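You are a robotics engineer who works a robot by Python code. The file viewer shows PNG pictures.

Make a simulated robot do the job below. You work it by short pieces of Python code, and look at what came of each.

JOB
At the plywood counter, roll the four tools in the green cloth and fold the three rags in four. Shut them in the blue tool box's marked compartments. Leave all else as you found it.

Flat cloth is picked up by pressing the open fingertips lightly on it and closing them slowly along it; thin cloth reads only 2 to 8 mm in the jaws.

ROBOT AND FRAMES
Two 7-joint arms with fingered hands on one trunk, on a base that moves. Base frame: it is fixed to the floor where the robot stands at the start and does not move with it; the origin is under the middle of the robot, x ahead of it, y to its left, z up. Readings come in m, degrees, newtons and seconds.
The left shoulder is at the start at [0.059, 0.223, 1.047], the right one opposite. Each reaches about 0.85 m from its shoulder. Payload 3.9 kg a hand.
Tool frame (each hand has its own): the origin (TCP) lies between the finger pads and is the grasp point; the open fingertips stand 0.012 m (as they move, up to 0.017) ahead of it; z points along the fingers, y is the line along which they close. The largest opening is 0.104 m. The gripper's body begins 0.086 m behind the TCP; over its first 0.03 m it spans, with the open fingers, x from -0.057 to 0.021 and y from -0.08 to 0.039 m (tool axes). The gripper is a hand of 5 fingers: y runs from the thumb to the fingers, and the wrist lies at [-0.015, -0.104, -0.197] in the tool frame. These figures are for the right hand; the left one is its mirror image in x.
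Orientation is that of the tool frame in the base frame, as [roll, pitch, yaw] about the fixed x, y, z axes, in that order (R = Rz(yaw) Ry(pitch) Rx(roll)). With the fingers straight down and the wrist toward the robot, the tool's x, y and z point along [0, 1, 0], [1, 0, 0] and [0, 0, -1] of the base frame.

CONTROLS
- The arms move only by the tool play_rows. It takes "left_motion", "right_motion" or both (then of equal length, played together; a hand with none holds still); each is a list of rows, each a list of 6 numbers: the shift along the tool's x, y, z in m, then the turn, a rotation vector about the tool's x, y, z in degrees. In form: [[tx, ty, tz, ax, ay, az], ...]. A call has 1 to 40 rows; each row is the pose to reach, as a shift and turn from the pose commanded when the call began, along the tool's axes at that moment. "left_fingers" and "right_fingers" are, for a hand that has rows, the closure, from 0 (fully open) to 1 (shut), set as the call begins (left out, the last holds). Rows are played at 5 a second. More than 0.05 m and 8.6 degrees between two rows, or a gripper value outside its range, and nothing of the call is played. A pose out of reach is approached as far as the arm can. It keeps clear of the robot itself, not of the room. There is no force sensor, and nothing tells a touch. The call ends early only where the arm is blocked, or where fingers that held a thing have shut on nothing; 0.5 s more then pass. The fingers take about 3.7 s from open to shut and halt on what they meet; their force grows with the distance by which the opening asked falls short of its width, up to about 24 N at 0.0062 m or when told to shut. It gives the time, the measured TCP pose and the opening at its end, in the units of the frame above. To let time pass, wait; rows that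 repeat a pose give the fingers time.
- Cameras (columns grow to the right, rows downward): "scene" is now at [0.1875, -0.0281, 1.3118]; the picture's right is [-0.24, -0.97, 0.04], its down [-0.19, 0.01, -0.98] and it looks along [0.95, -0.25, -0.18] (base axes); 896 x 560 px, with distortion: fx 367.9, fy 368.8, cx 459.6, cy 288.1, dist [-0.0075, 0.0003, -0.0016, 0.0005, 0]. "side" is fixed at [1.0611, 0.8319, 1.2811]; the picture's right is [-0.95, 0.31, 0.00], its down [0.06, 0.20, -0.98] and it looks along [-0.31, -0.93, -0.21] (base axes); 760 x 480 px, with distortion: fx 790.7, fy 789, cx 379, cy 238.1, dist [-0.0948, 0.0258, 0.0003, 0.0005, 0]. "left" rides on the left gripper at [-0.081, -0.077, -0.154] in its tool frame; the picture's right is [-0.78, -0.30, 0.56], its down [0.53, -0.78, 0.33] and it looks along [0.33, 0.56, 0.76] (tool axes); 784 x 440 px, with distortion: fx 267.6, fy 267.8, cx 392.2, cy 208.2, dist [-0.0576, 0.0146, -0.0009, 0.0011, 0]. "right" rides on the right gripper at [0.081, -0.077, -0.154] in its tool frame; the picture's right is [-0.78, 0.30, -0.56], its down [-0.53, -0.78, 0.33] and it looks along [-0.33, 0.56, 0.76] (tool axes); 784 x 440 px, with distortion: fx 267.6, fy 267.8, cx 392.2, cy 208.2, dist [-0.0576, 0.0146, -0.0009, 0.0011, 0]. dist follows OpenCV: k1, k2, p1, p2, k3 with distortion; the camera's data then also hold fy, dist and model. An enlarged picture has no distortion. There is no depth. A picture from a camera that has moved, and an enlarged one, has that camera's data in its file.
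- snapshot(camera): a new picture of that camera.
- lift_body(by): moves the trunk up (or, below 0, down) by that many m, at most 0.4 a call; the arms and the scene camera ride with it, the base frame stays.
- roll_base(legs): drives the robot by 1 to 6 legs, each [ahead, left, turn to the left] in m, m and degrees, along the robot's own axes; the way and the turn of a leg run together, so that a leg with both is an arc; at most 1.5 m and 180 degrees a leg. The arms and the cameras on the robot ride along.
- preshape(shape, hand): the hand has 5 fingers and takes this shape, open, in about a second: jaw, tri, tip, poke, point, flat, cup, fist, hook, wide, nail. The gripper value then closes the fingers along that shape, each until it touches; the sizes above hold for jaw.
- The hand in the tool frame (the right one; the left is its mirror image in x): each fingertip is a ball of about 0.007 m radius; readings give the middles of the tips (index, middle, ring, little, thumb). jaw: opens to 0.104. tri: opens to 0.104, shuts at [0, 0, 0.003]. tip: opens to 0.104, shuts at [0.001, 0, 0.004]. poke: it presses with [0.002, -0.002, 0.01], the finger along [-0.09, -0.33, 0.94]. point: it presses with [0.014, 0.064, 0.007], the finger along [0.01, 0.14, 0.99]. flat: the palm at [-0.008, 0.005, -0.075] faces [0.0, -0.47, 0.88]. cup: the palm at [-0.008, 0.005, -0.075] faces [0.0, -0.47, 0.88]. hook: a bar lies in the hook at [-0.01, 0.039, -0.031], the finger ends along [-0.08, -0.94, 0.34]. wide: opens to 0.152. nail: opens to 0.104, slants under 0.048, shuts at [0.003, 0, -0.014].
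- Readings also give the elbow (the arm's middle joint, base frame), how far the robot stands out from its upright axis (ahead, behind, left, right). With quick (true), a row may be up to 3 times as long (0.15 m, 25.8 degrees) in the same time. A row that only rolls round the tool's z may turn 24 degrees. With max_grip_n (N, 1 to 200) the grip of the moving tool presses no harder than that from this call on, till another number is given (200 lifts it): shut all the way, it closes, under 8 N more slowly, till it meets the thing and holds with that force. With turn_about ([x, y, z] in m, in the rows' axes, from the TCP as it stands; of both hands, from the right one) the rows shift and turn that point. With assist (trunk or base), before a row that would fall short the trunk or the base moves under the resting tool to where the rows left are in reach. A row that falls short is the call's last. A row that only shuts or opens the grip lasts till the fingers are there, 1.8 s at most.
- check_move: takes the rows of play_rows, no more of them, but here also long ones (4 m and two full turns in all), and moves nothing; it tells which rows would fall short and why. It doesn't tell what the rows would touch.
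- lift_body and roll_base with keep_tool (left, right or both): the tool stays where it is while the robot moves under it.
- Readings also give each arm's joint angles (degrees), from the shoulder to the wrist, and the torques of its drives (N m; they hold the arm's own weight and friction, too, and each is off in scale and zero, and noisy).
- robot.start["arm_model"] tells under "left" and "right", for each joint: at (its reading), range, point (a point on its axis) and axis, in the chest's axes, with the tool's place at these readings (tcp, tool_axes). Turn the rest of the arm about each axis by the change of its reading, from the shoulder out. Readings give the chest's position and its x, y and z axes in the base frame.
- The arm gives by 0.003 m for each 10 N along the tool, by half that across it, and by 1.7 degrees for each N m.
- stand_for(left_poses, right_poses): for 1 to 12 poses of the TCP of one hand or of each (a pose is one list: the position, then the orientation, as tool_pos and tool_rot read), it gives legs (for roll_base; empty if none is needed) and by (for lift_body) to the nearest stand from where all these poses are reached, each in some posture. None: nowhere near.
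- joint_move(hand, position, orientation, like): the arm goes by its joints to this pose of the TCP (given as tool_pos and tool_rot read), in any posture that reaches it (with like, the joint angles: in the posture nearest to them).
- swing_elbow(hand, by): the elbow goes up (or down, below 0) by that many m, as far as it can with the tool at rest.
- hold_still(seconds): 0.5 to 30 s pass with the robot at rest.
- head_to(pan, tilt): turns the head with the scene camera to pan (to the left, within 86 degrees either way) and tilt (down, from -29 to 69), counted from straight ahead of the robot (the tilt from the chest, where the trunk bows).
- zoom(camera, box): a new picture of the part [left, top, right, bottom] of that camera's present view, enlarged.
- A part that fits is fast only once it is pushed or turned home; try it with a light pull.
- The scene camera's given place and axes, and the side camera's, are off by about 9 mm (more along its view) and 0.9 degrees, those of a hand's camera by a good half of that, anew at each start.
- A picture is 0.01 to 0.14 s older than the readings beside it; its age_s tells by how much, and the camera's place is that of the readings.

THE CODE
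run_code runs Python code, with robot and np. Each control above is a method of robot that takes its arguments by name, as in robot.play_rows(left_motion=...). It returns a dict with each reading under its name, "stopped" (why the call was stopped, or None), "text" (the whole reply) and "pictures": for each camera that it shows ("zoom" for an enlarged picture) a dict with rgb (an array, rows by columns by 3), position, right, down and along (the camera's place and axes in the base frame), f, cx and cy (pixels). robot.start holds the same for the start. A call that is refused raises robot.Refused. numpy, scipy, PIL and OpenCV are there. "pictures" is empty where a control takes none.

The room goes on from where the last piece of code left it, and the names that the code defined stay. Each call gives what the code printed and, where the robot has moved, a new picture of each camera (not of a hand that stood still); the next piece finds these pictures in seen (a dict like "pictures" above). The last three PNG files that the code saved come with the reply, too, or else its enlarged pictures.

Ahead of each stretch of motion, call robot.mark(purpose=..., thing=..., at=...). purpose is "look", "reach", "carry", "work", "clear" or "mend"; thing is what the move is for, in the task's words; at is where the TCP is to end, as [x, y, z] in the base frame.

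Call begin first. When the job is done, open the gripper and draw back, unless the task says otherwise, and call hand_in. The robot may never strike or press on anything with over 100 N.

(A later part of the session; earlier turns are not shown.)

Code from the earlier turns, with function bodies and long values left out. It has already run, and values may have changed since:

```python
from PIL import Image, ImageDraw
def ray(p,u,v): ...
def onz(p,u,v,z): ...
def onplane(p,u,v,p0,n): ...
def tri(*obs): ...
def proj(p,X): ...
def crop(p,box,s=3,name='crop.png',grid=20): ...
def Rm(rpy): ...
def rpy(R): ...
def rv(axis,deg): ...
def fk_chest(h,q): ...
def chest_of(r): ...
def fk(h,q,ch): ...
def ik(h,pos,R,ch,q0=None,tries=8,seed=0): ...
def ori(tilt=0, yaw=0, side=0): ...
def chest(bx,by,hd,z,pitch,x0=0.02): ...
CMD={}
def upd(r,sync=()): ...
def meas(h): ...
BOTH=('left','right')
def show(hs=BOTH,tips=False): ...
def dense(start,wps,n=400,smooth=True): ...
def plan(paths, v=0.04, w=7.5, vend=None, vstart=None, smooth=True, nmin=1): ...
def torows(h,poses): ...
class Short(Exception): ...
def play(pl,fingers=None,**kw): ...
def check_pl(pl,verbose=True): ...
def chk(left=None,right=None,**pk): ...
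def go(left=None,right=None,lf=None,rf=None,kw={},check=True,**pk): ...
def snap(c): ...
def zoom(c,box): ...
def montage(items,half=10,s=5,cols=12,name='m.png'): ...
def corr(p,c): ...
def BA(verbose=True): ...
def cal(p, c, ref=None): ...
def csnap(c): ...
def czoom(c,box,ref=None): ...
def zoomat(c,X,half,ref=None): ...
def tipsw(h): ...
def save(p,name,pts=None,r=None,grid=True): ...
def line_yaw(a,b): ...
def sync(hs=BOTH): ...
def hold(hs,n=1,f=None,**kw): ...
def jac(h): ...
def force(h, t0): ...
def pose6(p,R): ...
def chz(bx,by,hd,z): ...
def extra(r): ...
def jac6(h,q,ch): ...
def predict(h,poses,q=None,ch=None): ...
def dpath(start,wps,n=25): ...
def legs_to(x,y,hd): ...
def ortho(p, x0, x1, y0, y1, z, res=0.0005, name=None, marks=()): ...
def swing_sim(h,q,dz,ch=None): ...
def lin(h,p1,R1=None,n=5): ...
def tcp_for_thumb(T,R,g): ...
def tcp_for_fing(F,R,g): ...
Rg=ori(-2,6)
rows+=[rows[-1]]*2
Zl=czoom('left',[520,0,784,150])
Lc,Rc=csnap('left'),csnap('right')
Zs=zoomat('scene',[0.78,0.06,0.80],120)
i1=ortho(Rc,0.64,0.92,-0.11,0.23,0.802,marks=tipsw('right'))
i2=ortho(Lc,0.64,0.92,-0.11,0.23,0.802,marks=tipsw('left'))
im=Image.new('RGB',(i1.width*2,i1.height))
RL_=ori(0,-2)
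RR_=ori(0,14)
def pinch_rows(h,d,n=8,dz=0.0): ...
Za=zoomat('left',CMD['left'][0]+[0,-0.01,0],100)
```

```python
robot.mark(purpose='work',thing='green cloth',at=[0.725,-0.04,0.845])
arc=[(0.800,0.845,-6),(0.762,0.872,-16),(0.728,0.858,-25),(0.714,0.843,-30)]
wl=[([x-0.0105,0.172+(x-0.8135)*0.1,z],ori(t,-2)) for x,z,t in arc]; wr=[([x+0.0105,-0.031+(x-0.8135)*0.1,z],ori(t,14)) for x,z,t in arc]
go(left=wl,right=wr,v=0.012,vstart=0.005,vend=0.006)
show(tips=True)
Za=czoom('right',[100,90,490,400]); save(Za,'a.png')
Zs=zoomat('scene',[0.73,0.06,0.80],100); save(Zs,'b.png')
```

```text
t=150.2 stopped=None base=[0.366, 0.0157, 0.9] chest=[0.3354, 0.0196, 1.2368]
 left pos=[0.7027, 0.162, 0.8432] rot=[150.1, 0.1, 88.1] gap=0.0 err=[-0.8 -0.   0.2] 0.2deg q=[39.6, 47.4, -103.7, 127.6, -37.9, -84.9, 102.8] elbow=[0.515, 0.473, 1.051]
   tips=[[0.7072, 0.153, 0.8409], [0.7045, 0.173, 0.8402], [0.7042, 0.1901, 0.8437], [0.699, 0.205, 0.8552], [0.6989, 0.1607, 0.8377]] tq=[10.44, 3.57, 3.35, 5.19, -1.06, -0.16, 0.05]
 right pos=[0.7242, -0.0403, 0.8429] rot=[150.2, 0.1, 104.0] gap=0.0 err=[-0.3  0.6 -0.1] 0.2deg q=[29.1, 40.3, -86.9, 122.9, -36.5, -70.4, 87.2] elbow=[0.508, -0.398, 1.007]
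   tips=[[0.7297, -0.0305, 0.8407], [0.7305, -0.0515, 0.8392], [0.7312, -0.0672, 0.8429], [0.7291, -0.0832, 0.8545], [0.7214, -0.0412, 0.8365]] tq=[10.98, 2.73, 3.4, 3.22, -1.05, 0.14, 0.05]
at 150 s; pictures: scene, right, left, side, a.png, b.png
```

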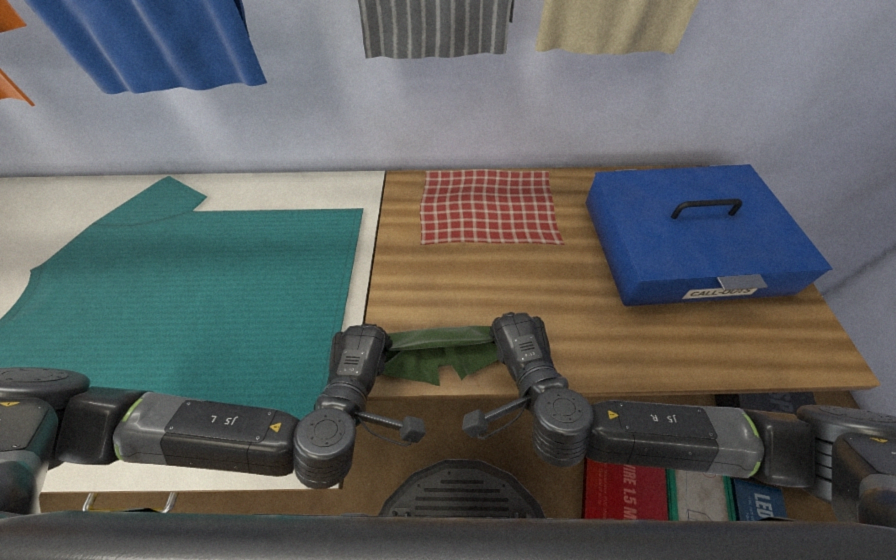

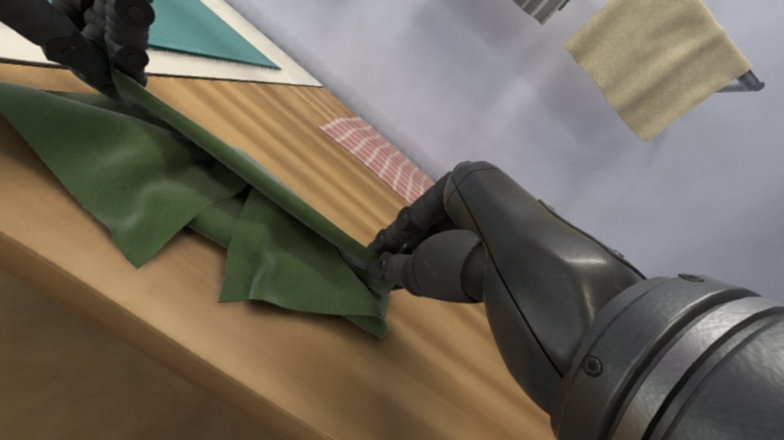

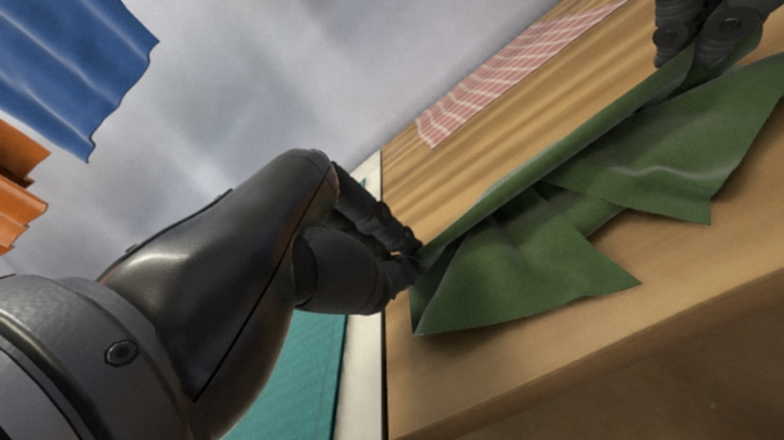

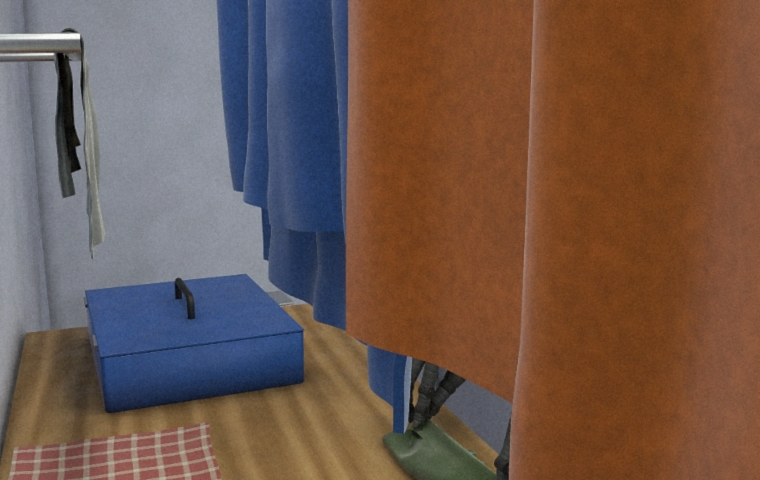

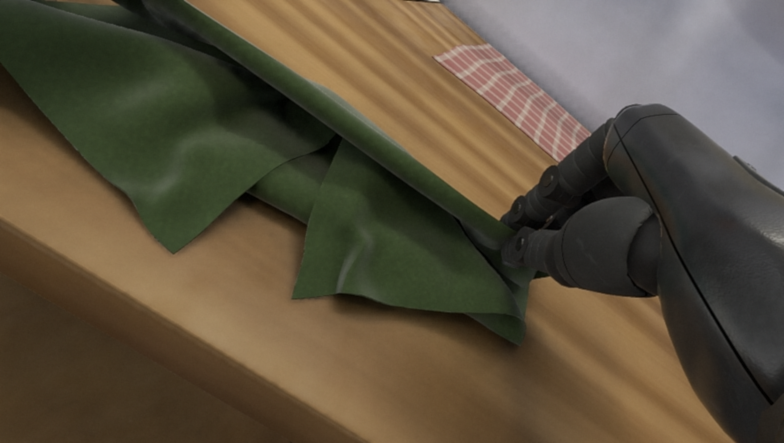

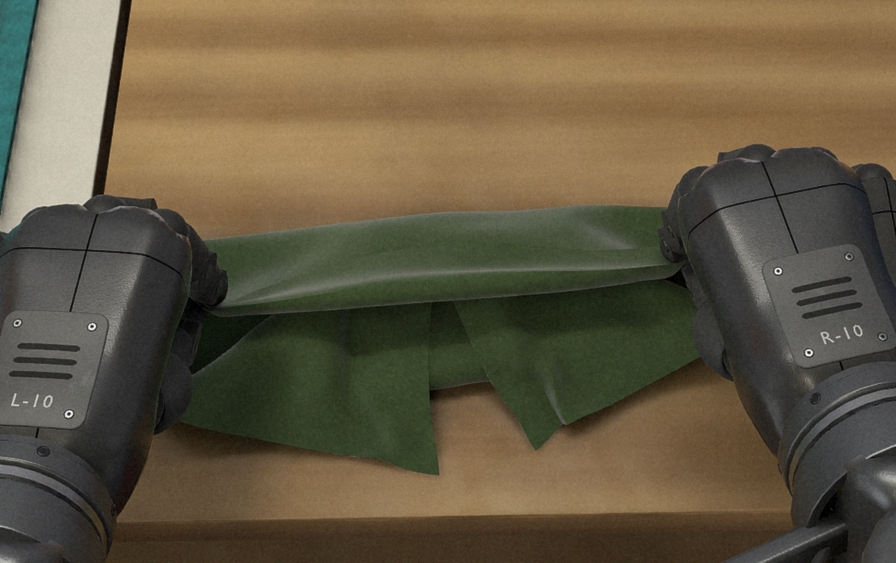

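```python
Lc,Rc=csnap('left'),csnap('right')
print('left corner',tri((Za,175,254),(Zs,439,474),(Lc,642,284)),'right corner',tri((Za,291,300),(Zs,537,450),(Lc,711,225)))
print('near fold',tri((Za,244,193),(Zs,430,391)),tri((Za,306,226),(Zs,490,381)))
print('far side',[onz(Zs,u,v,0.825) for u,v in((230,238),(440,212),(640,207))])
print('pleat apex',[onz(Zs,u,v,0.843) for u,v in((300,312),(450,300),(600,289))])
print('left fold end',onz(Lc,414,336,0.803),'right fold end',onz(Rc,384,337,0.803))
Zd=czoom('side',[370,400,510,480]); save(Zd,'a.png')
```

```text
left corner (array([0.6469, 0.0598, 0.8014]), [0.0003, 0.0004, 0.0002]) right corner (array([0.6571, 0.0225, 0.8015]), [0.0007, 0.0004, 0.0004])
near fold (array([0.6785, 0.0661, 0.8052]), [0.0012, 0.0012]) (array([0.685 , 0.0419, 0.8025]), [0.0003, 0.0003])
far side [array([0.7355, 0.1492, 0.825 ]), array([0.7493, 0.064 , 0.825 ]), array([ 0.7533, -0.0185,  0.825 ])]
pleat apex [array([0.6952, 0.1143, 0.843 ]), array([0.7015, 0.0567, 0.843 ]), array([ 0.7074, -0.0013,  0.843 ])]
left fold end [0.6765 0.18   0.803 ] right fold end [ 0.7064 -0.0752  0.803 ]
at 150 s; pictures: a.png
```

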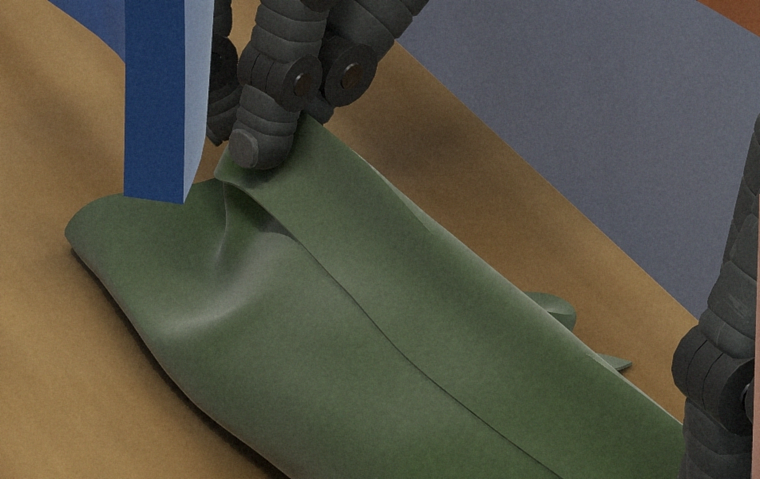

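```python
def both(x,z,t,dl=0,dr=0): return ([x-0.0105,0.172+(x-0.8135)*0.1+dl,z],ori(t,-2)),([x+0.0105,-0.031+(x-0.8135)*0.1+dr,z],ori(t,14))
a,b=both(0.700,0.826,-30); go(left=[a],right=[b],v=0.006,vstart=0.005,vend=0.004)
a,b=both(0.668,0.823,-14)
play({'left':lin('left',a[0],a[1],n=6),'right':lin('right',b[0],b[1],n=6)},{'left':0.72,'right':0.72})
show(tips=True)
robot.mark(purpose='clear',thing='green cloth',at=[0.70,-0.12,0.90])
a,b=both(0.66,0.86,-8)
go(left=[a,([0.70,0.26,0.90],ori(0,-10))],right=[b,([0.71,-0.13,0.90],ori(0,14))],v=0.025,vstart=0.008)
Zs=zoomat('scene',[0.71,0.06,0.80],90); save(Zs,'b.png')
Zd=czoom('side',[370,400,510,480]); save(Zd,'a.png')
Za=zoomat('right',[0.71,0.03,0.81],200); save(Za,'c.png')
```

```text
t=153.1 stopped=None base=[0.366, 0.0157, 0.9] chest=[0.3353, 0.0196, 1.237]
 left pos=[0.6566, 0.1578, 0.8228] rot=[166.0, 0.0, 88.2] gap=0.0274 err=[-0.9  0.4 -0.2] 0.2deg q=[39.7, 47.7, -101.9, 132.8, -20.6, -85.6, 97.8] elbow=[0.516, 0.474, 1.053]
   tips=[[0.6789, 0.1522, 0.8243], [0.6782, 0.1677, 0.8242], [0.6791, 0.1843, 0.8283], [0.6777, 0.1993, 0.84], [0.6357, 0.158, 0.8144]] tq=[9.84, 3.91, 3.84, 6.46, -0.94, -0.1, 0.09]
 right pos=[0.6777, -0.0445, 0.8231] rot=[165.9, -0.1, 103.9] gap=0.03 err=[-0.8  1.   0.1] 0.2deg q=[29.9, 40.0, -86.4, 128.0, -18.1, -76.8, 79.7] elbow=[0.512, -0.397, 1.008]
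   tips=[[0.6984, -0.0332, 0.8249], [0.7017, -0.0501, 0.8258], [0.705, -0.0657, 0.8289], [0.7075, -0.0806, 0.8418], [0.6573, -0.0496, 0.8145]] tq=[10.92, 2.3, 3.46, 3.44, -0.9, 0.21, 0.02]
at 155 s; pictures: scene, right, left, side, b.png, a.png, c.png
```

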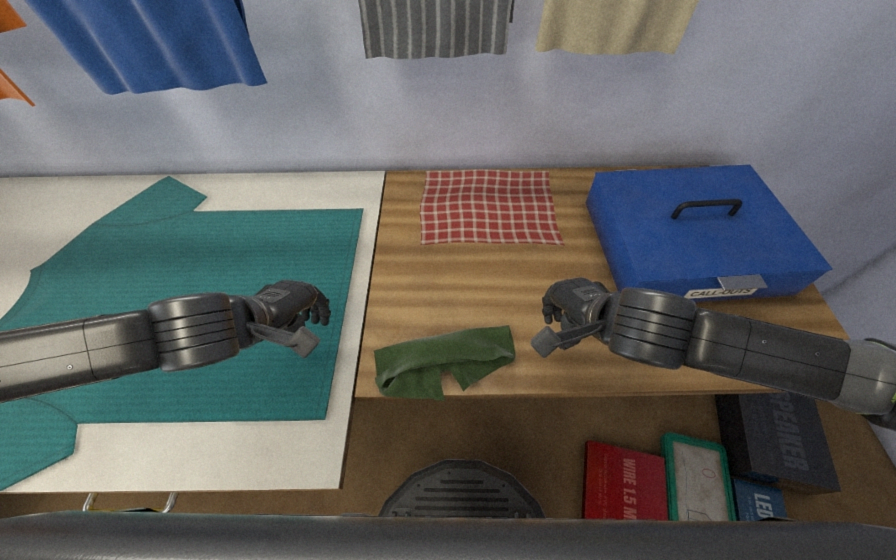

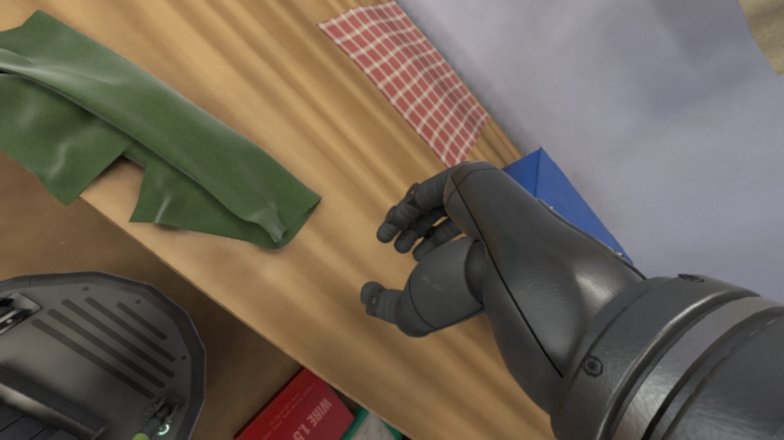

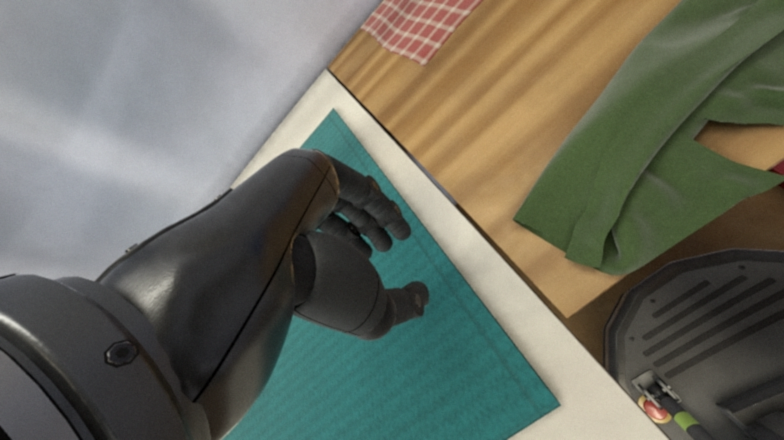

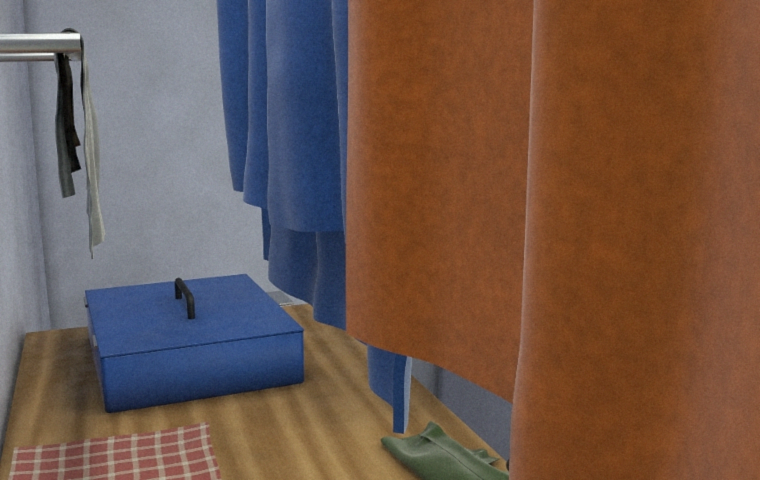

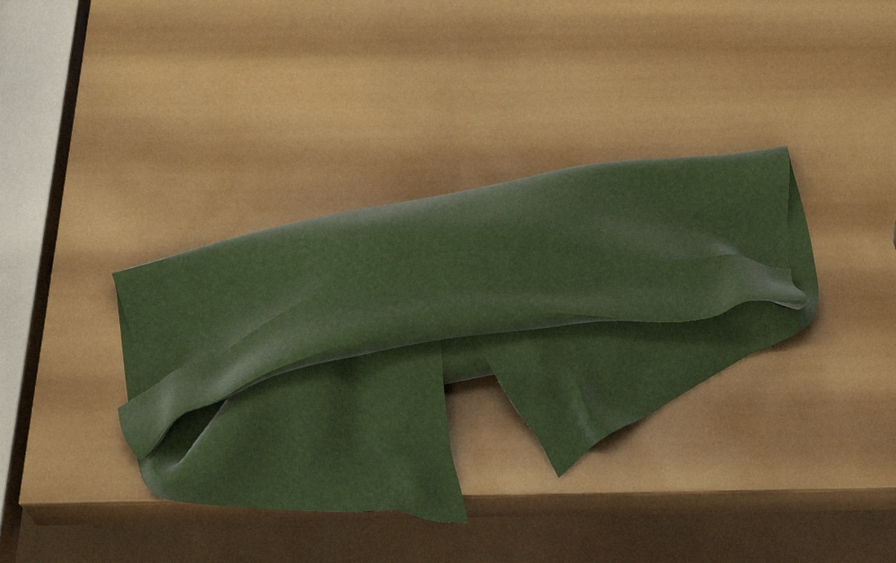

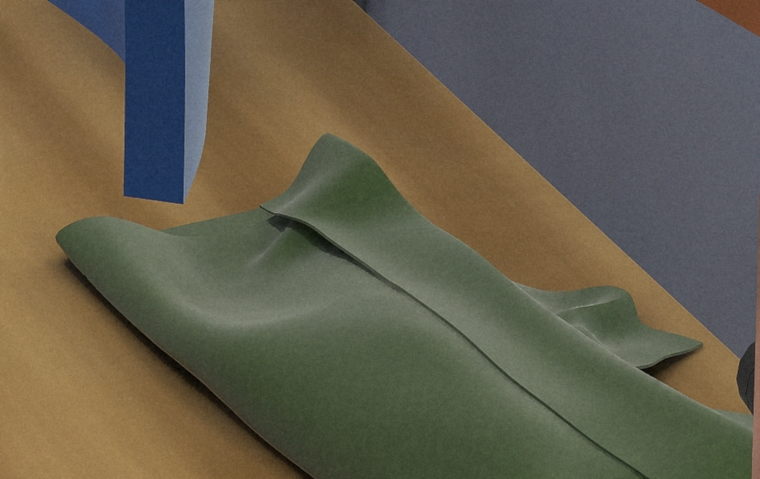

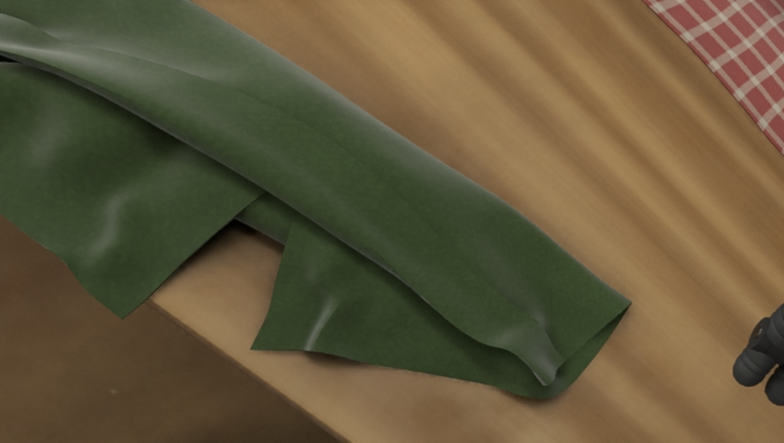

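```python
Lc,Rc=csnap('left'),csnap('right')
i1=ortho(Zs,0.59,0.81,-0.11,0.23,0.803); i2=ortho(Zs,0.59,0.81,-0.11,0.23,0.815)
im=Image.new('RGB',(i1.width*2,i1.height)); im.paste(i1,(0,0)); im.paste(i2,(i1.width,0)); im.save('c.png')
print('near fold',tri((Za,235,219),(Zs,444,385)),tri((Za,283,245),(Zs,494,373)))
print('right pleat end',tri((Za,545,385),(Zs,804,306),(Zd,328,134)),'far right end',tri((Za,631,303),(Zs,787,147),(Zd,57,238)))
Zl=czoom('left',[490,0,784,290]); save(Zl,'a.png')
```

```text
near fold (array([0.6665, 0.0605, 0.811 ]), [0.0, 0.0]) (array([0.6701, 0.0429, 0.8137]), [0.0002, 0.0002])
right pleat end (array([ 0.6944, -0.0663,  0.8222]), [0.0007, 0.0002, 0.0009]) far right end (array([ 0.7657, -0.0654,  0.8063]), [0.0004, 0.0008, 0.0003])
at 155 s; pictures: c.png, a.png
```

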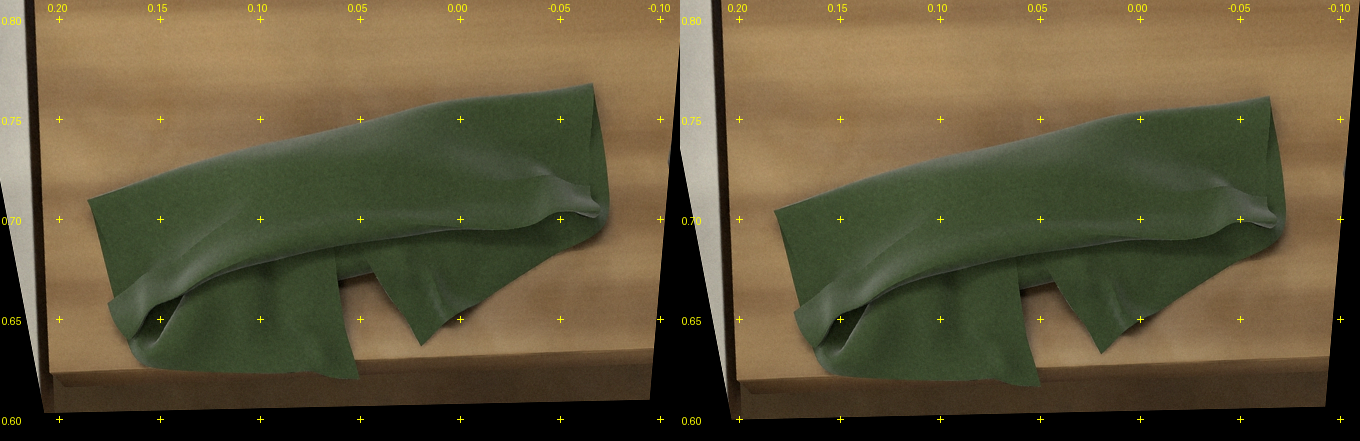

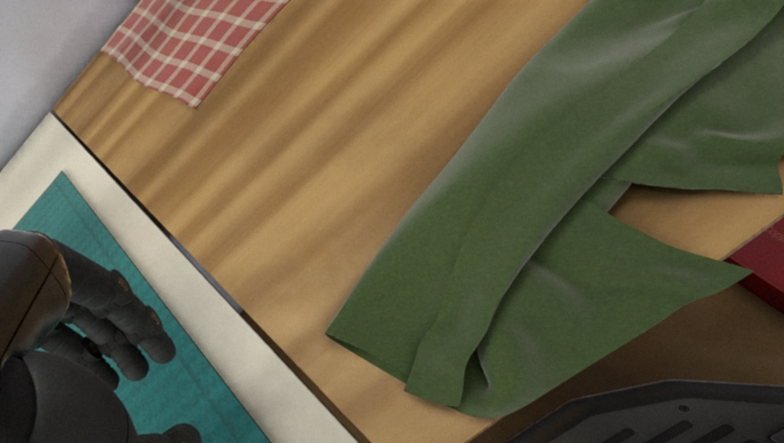

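```python
robot.mark(purpose='reach',thing='green cloth roll',at=[0.705,0.0515,0.8105])
Rg=ori(0.5,12)
go(right=[([0.706,0.0,0.885],Rg),([0.705,0.0515,0.85],Rg),([0.705,0.0515,0.8108],Rg)],left=[([0.70,0.32,0.91],ori(0,-10))],rf=0.13,v=0.018,vend=0.004)
show(('right',),True)
robot.mark(purpose='work',thing='green cloth roll',at=[0.715,0.0535,0.8105])
rows=lin('right',[0.715,0.0535,0.8105],n=10); rows+=[rows[-1]]*3
play({'right':rows},{'right':1.0},max_grip_n=24)
show(('right',),True)
Za=czoom('right',[150,130,490,420]); save(Za,'a.png')
Zl=czoom('left',[520,0,784,200]); save(Zl,'b.png')
Zd=czoom('side',[370,400,510,480]); save(Zd,'c.png')
```

```text
t=158.7 stopped=None base=[0.366, 0.0157, 0.9] chest=[0.3354, 0.0213, 1.2372]
 right pos=[0.7043, 0.053, 0.8114] rot=[-179.7, 0.0, 101.9] gap=0.0907 err=[-0.7  1.5  0.6] 0.2deg q=[40.7, 18.7, -84.6, 111.2, 6.3, -86.2, 76.2] elbow=[0.586, -0.287, 0.997]
   tips=[[0.7537, 0.0693, 0.8067], [0.7571, 0.0528, 0.8076], [0.7608, 0.0363, 0.8101], [0.7644, 0.0215, 0.8282], [0.6521, 0.0428, 0.808]] tq=[14.05, -1.83, 3.64, 2.61, -0.58, 0.18, 0.07]
t=161.8 stopped=None base=[0.366, 0.0157, 0.9] chest=[0.3356, 0.0213, 1.2372]
 right pos=[0.7156, 0.0547, 0.8123] rot=[-179.8, 0.0, 102.0] gap=0.0533 err=[0.6 1.2 1.8] 0.3deg q=[41.3, 18.3, -83.8, 109.6, 7.3, -85.1, 75.3] elbow=[0.589, -0.285, 0.999]
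   tips=[[0.7391, 0.0661, 0.8078], [0.7423, 0.0485, 0.808], [0.7437, 0.0317, 0.8118], [0.7311, 0.0139, 0.8244], [0.6686, 0.0458, 0.81]] tq=[12.65, -1.64, 3.01, 2.06, 0.1, 0.06, 0.01]
at 163 s; pictures: scene, right, left, side, a.png, b.png, c.png
```

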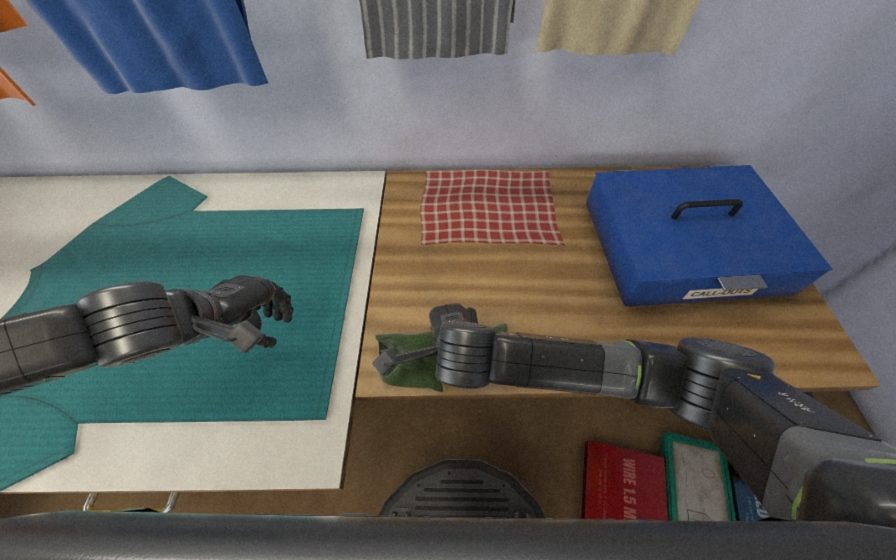

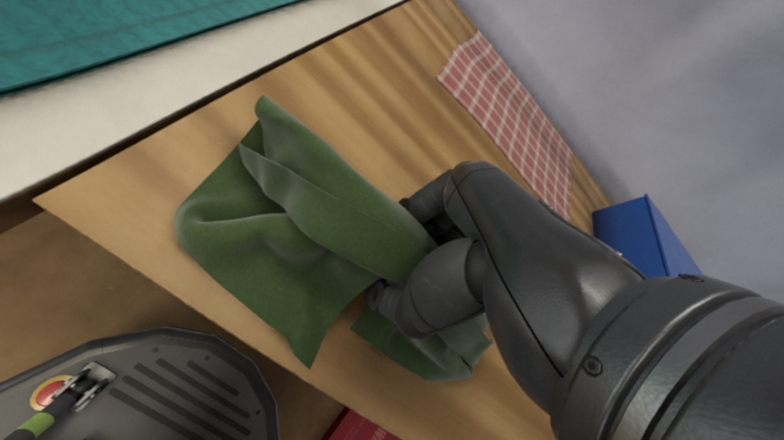

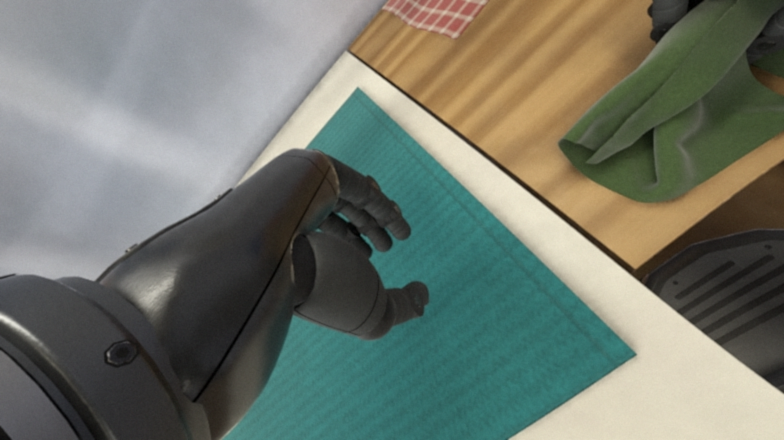

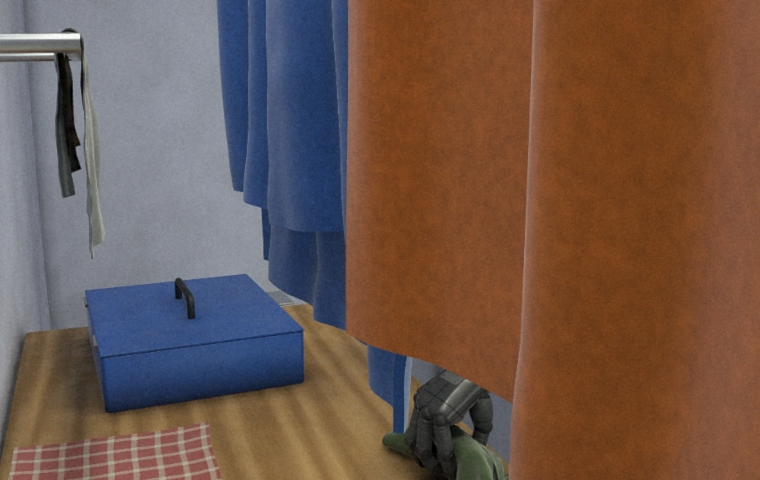

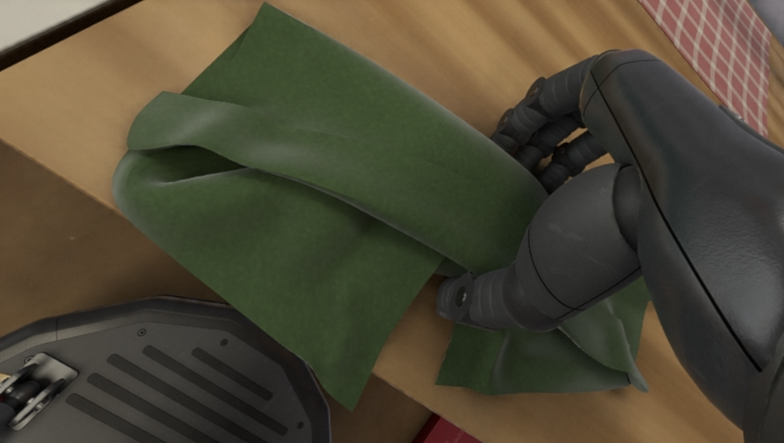

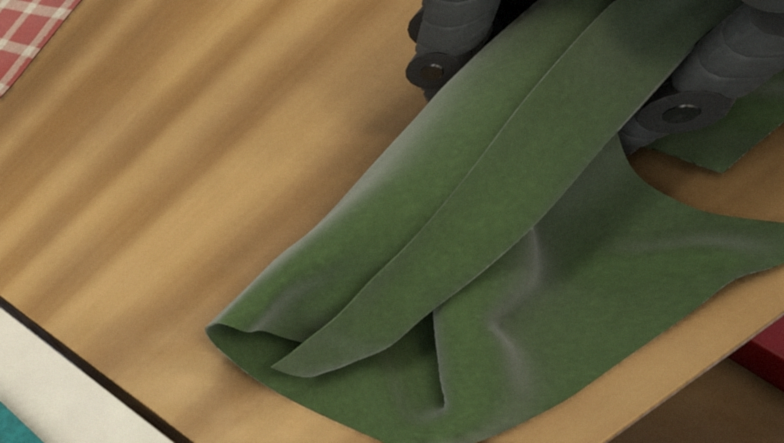

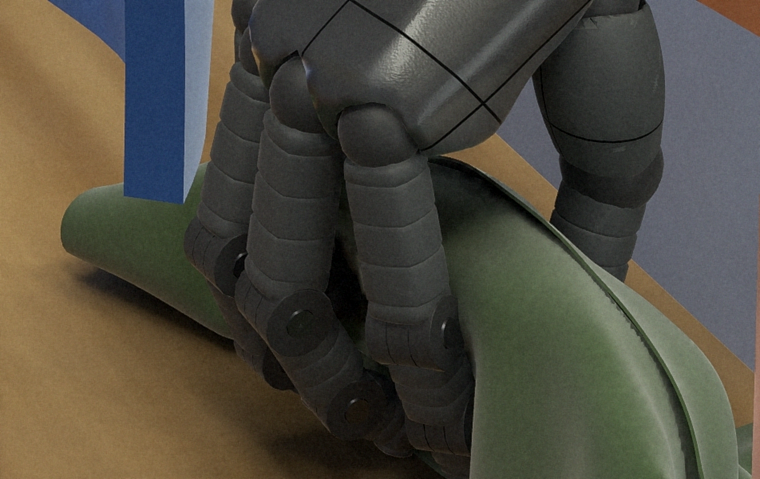

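```python
r=robot.snapshot(camera='scene'); print([k for k in r.keys()])
if 'right_finger_gap' in r: upd(r)
else: upd(robot.hold_still(seconds=0.5))
show(('right',),True)
Za=czoom('right',[150,80,510,400]); save(Za,'a.png',tipsw('right'))
Zl=czoom('left',[540,0,784,210]); save(Zl,'b.png',tipsw('right'))
Zd=czoom('side',[370,380,510,480]); save(Zd,'c.png',tipsw('right'))
```

```text
['stopped', 'text', 'taken', 'pictures']
t=166.6 stopped=None base=[0.366, 0.0157, 0.9] chest=[0.3345, 0.0215, 1.2372]
 right pos=[0.7155, 0.057, 0.8173] rot=[-179.8, -0.3, 102.0] gap=0.0015 err=[0.5 3.5 6.8] 0.4deg q=[41.6, 18.1, -83.4, 110.0, 7.8, -85.5, 75.1] elbow=[0.59, -0.284, 1.0]
   tips=[[0.7141, 0.0637, 0.8146], [0.7204, 0.0465, 0.812], [0.7285, 0.0327, 0.8165], [0.7263, 0.0153, 0.8287], [0.6985, 0.0562, 0.8138]] tq=[9.1, 1.85, 1.77, -0.27, 0.39, -0.33, -0.09]
at 168 s; pictures: scene, right, side, a.png, b.png, c.png
```

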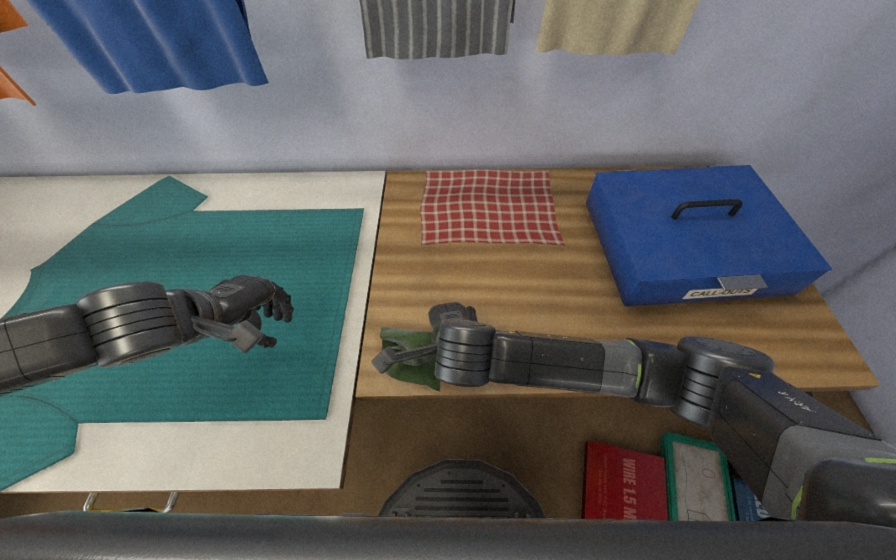

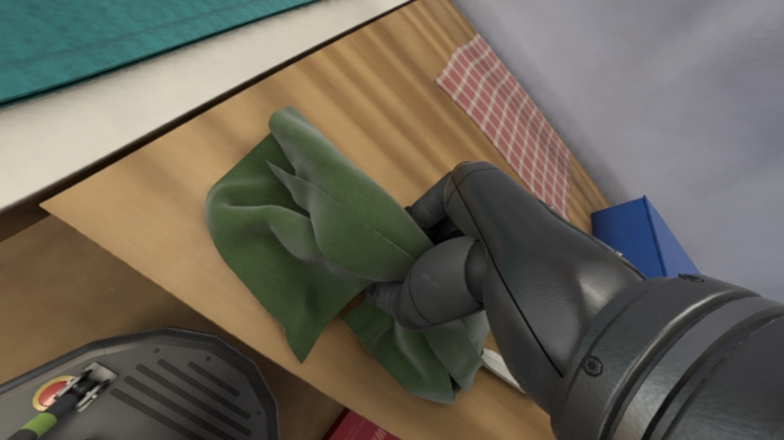

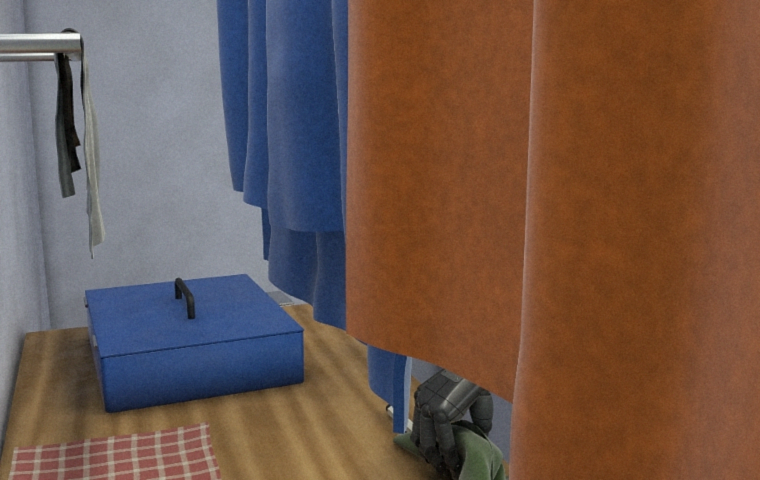

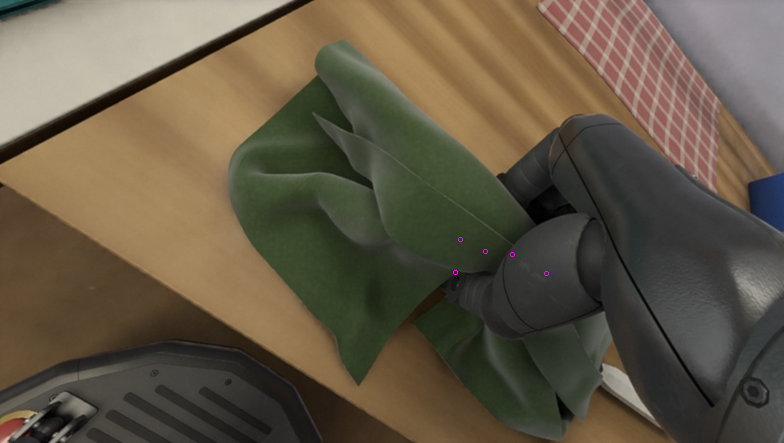

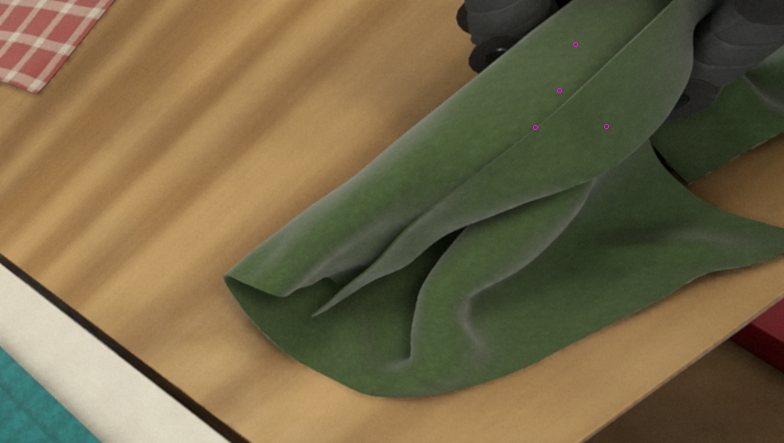

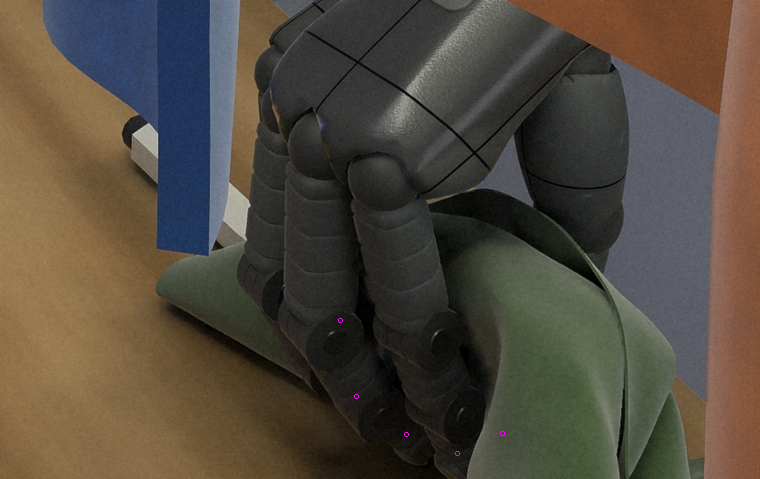

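```python
robot.mark(purpose='mend',thing='green cloth with the tools',at=[0.815,0.047,0.818])
Rg2=ori(0.5,3)
go(right=[([0.716,0.056,0.823],Rg),([0.76,0.053,0.826],ori(0.5,8)),([0.818,0.047,0.821],Rg2)],v=0.012,vstart=0.005,vend=0.005)
show(('right',),True)
play({'right':lin('right',[0.818,0.047,0.8165],n=13)},{'right':0.25},max_grip_n=20)
go(right=[([0.818,0.047,0.87],Rg2),([0.83,-0.08,0.90],ori(0,14))],rf=0.3,v=0.025,vstart=0.008)
Zs=zoomat('scene',[0.79,0.02,0.80],130); save(Zs,'b.png')
Zd=czoom('side',[280,370,510,480]); save(Zd,'a.png')
Za=zoomat('right',[0.80,0.03,0.81],220); save(Za,'c.png')
```

```text
t=170.9 stopped=None base=[0.366, 0.0157, 0.9] chest=[0.3356, 0.0215, 1.237]
 right pos=[0.8185, 0.0486, 0.8225] rot=[-179.8, -0.1, 92.8] gap=0.0 err=[0.5 1.6 1.5] 0.4deg q=[46.8, 13.8, -76.0, 93.3, 13.2, -81.0, 72.7] elbow=[0.616, -0.26, 1.018]
   tips=[[0.8165, 0.0545, 0.8198], [0.8175, 0.0381, 0.8185], [0.824, 0.0218, 0.8225], [0.8224, 0.0057, 0.834], [0.8048, 0.0482, 0.8202]] tq=[17.54, -1.24, 3.86, 2.09, -0.63, 0.23, 0.07]
at 177 s; pictures: scene, right, side, b.png, a.png, c.png
```

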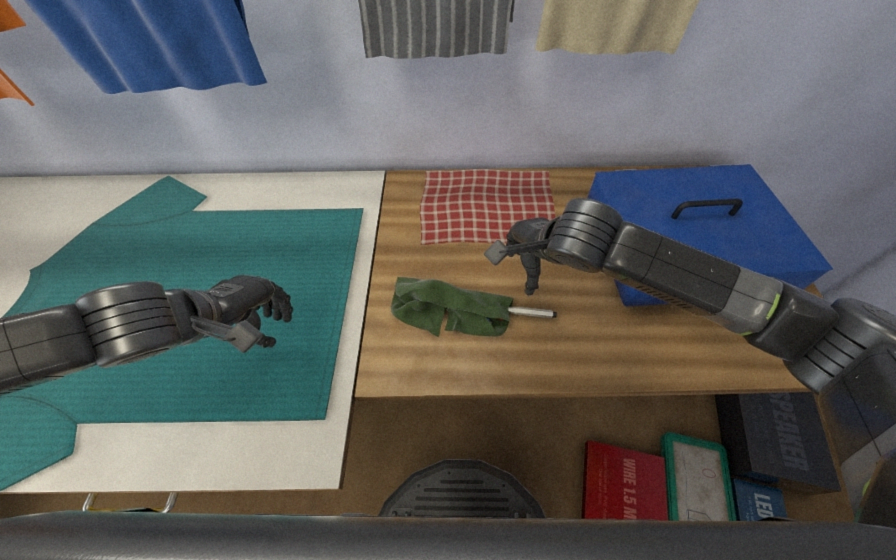

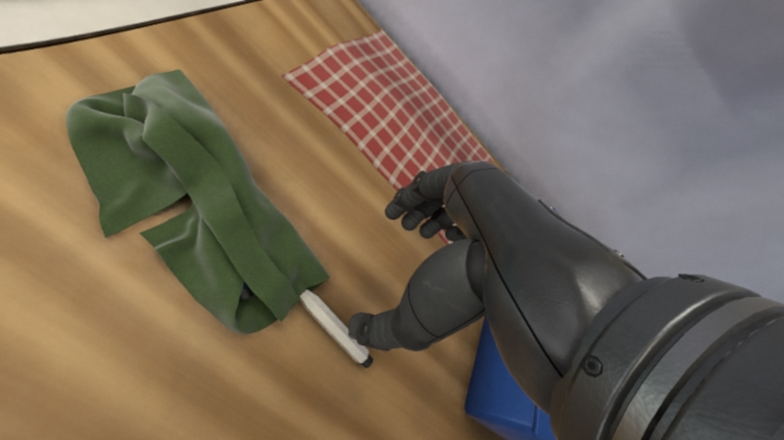

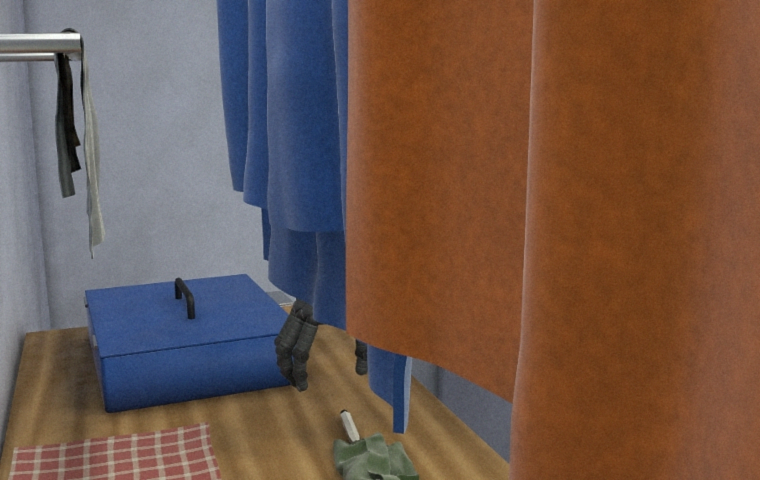

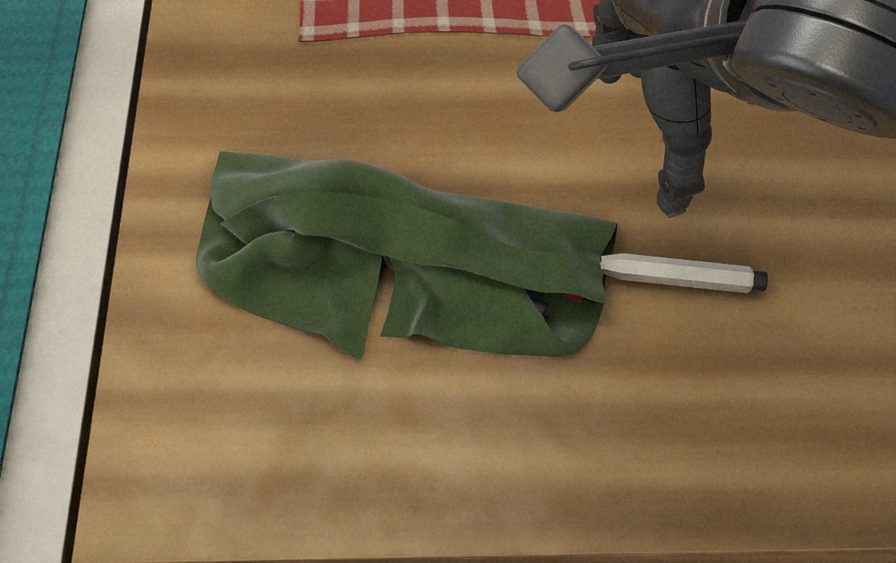

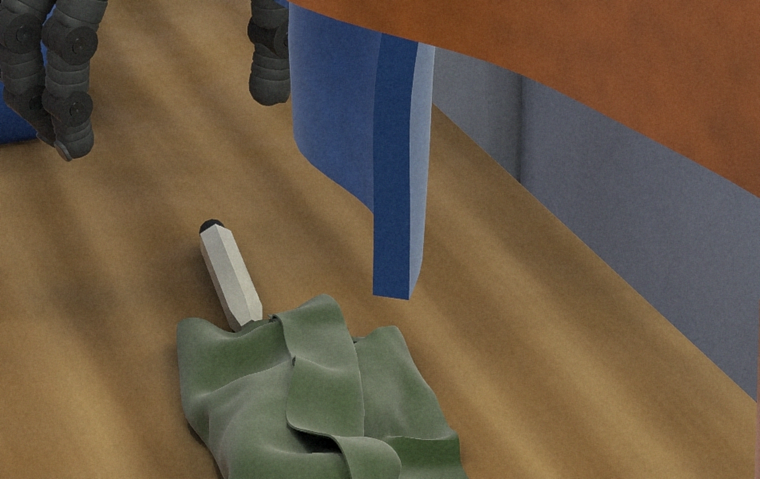

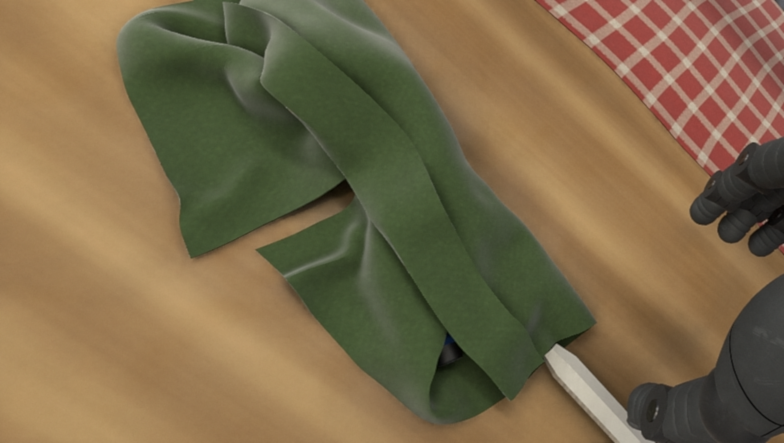

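```python
Lc,Rc=csnap('left'),csnap('right')
Zs=zoomat('scene',[0.81,0.05,0.80],75); save(Zs,'b.png')
Zl=zoomat('left',[0.81,0.10,0.81],130); save(Zl,'a.png')
Za=czoom('right',[50,50,330,250]); save(Za,'c.png')
```

```text
at 177 s; pictures: b.png, a.png, c.png
```

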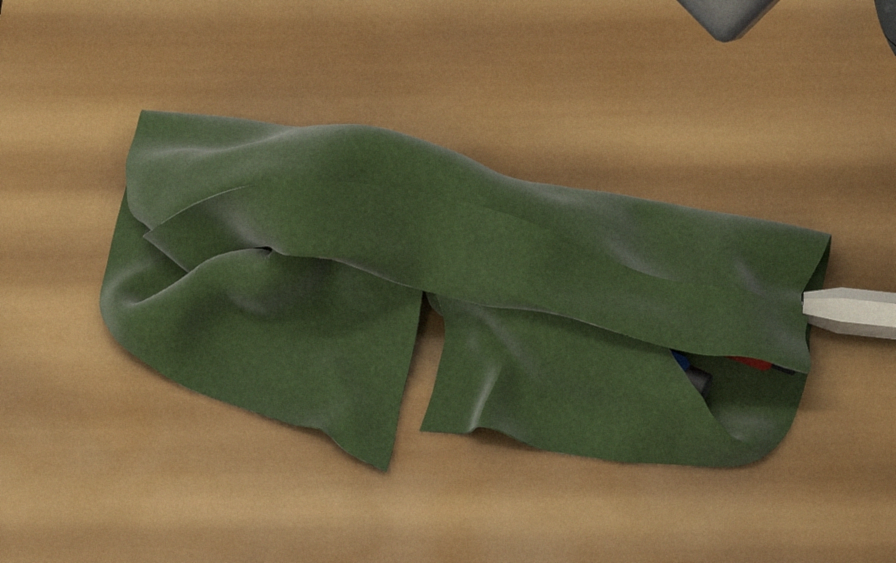

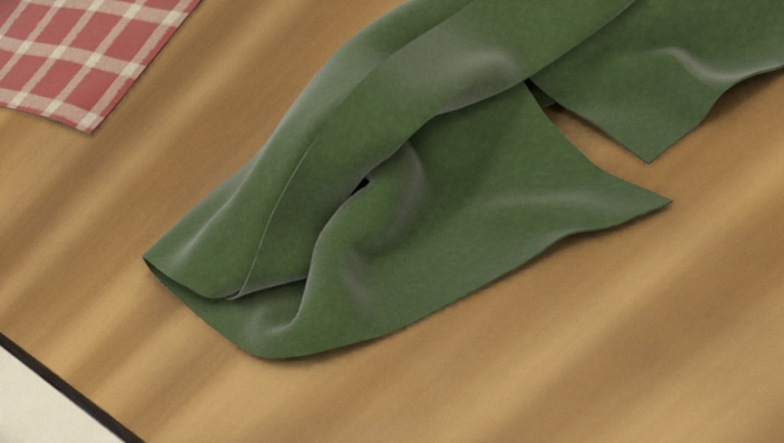

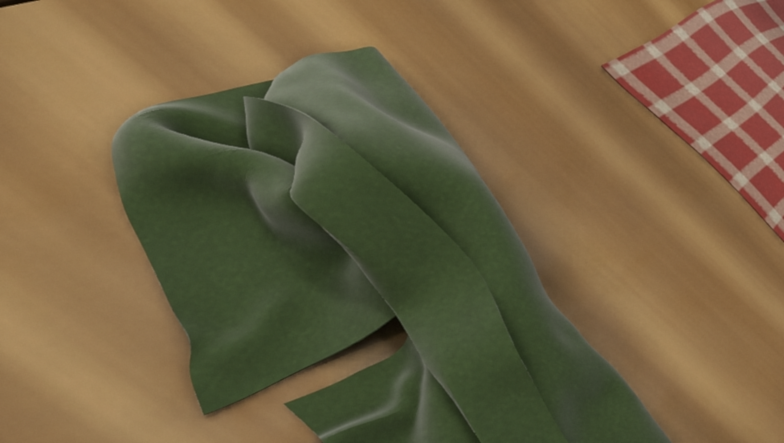

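```python
print('A',tri((Zs,387,474),(Zl,673,202),(Za,204,415)))
print('B',tri((Zs,420,431),(Zl,649,163),(Za,284,404)))
print('C',tri((Zs,143,236),(Zl,238,298),(Za,244,97)))
print('apex kink',tri((Zs,271,249),(Zl,363,180),(Za,291,190)))
print('far left',tri((Zs,142,111),(Zl,143,257),(Za,372,47)))
print('outer right end',tri((Zs,808,373),(Rc,283,320)),'far right',tri((Zs,831,235),(Rc,329,278)))
print('white',tri((Zs,805,302),(Rc,302,292)),onz(Rc,369,363,.808))
def curve_tri(p1,c1,p2,c2):
    # points of the polyline c1 in picture p1, matched along the polyline c2 in picture p2
    c2=np.array(c2,float); t=np.linspace(0,len(c2)-1,200); cc=np.stack([np.interp(t,range(len(c2)),c2[:,k]) for k in(0,1)],1); out=[]
    for u,v in c1:
        rs=[tri((p1,u,v),(p2,a,b)) for a,b in cc]; out.append(min(rs,key=lambda r:r[1][0]))
    return out
for x in curve_tri(Zs,[(330,260),(380,278),(423,291),(480,305)],Za,[(295,205),(340,245),(375,285),(397,317),(425,370),(470,440)]): print('apex',x)
ortho(Zs,0.73,0.89,-0.08,0.18,0.803,res=0.0003,name='c.png')
```

```text
A (array([0.7399, 0.0679, 0.8006]), [0.0005, 0.0001, 0.0004])
B (array([0.7555, 0.0583, 0.7995]), [0.0003, 0.0001, 0.0002])
C (array([0.821 , 0.1546, 0.8085]), [0.0014, 0.0008, 0.0008])
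apex kink (array([0.8051, 0.1091, 0.8254]), [0.0021, 0.0021, 0.0028])
far left (array([0.8728, 0.1602, 0.808 ]), [0.0006, 0.0004, 0.0003])
outer right end (array([ 0.7721, -0.0655,  0.8123]), [0.0002, 0.0002]) far right (array([ 0.8244, -0.0751,  0.8117]), [0.0007, 0.0007])
white (array([ 0.7993, -0.0647,  0.8101]), [0.0013, 0.0013]) [ 0.7903 -0.1558  0.808 ]
apex (array([0.7962, 0.087 , 0.8366]), [0.0001, 0.0001])
apex (array([0.7977, 0.0719, 0.8238]), [0.0001, 0.0001])
apex (array([0.7953, 0.058 , 0.8199]), [0.0, 0.0])
apex (array([0.7883, 0.0395, 0.8237]), [0.0001, 0.0001])
at 177 s; pictures: c.png
```

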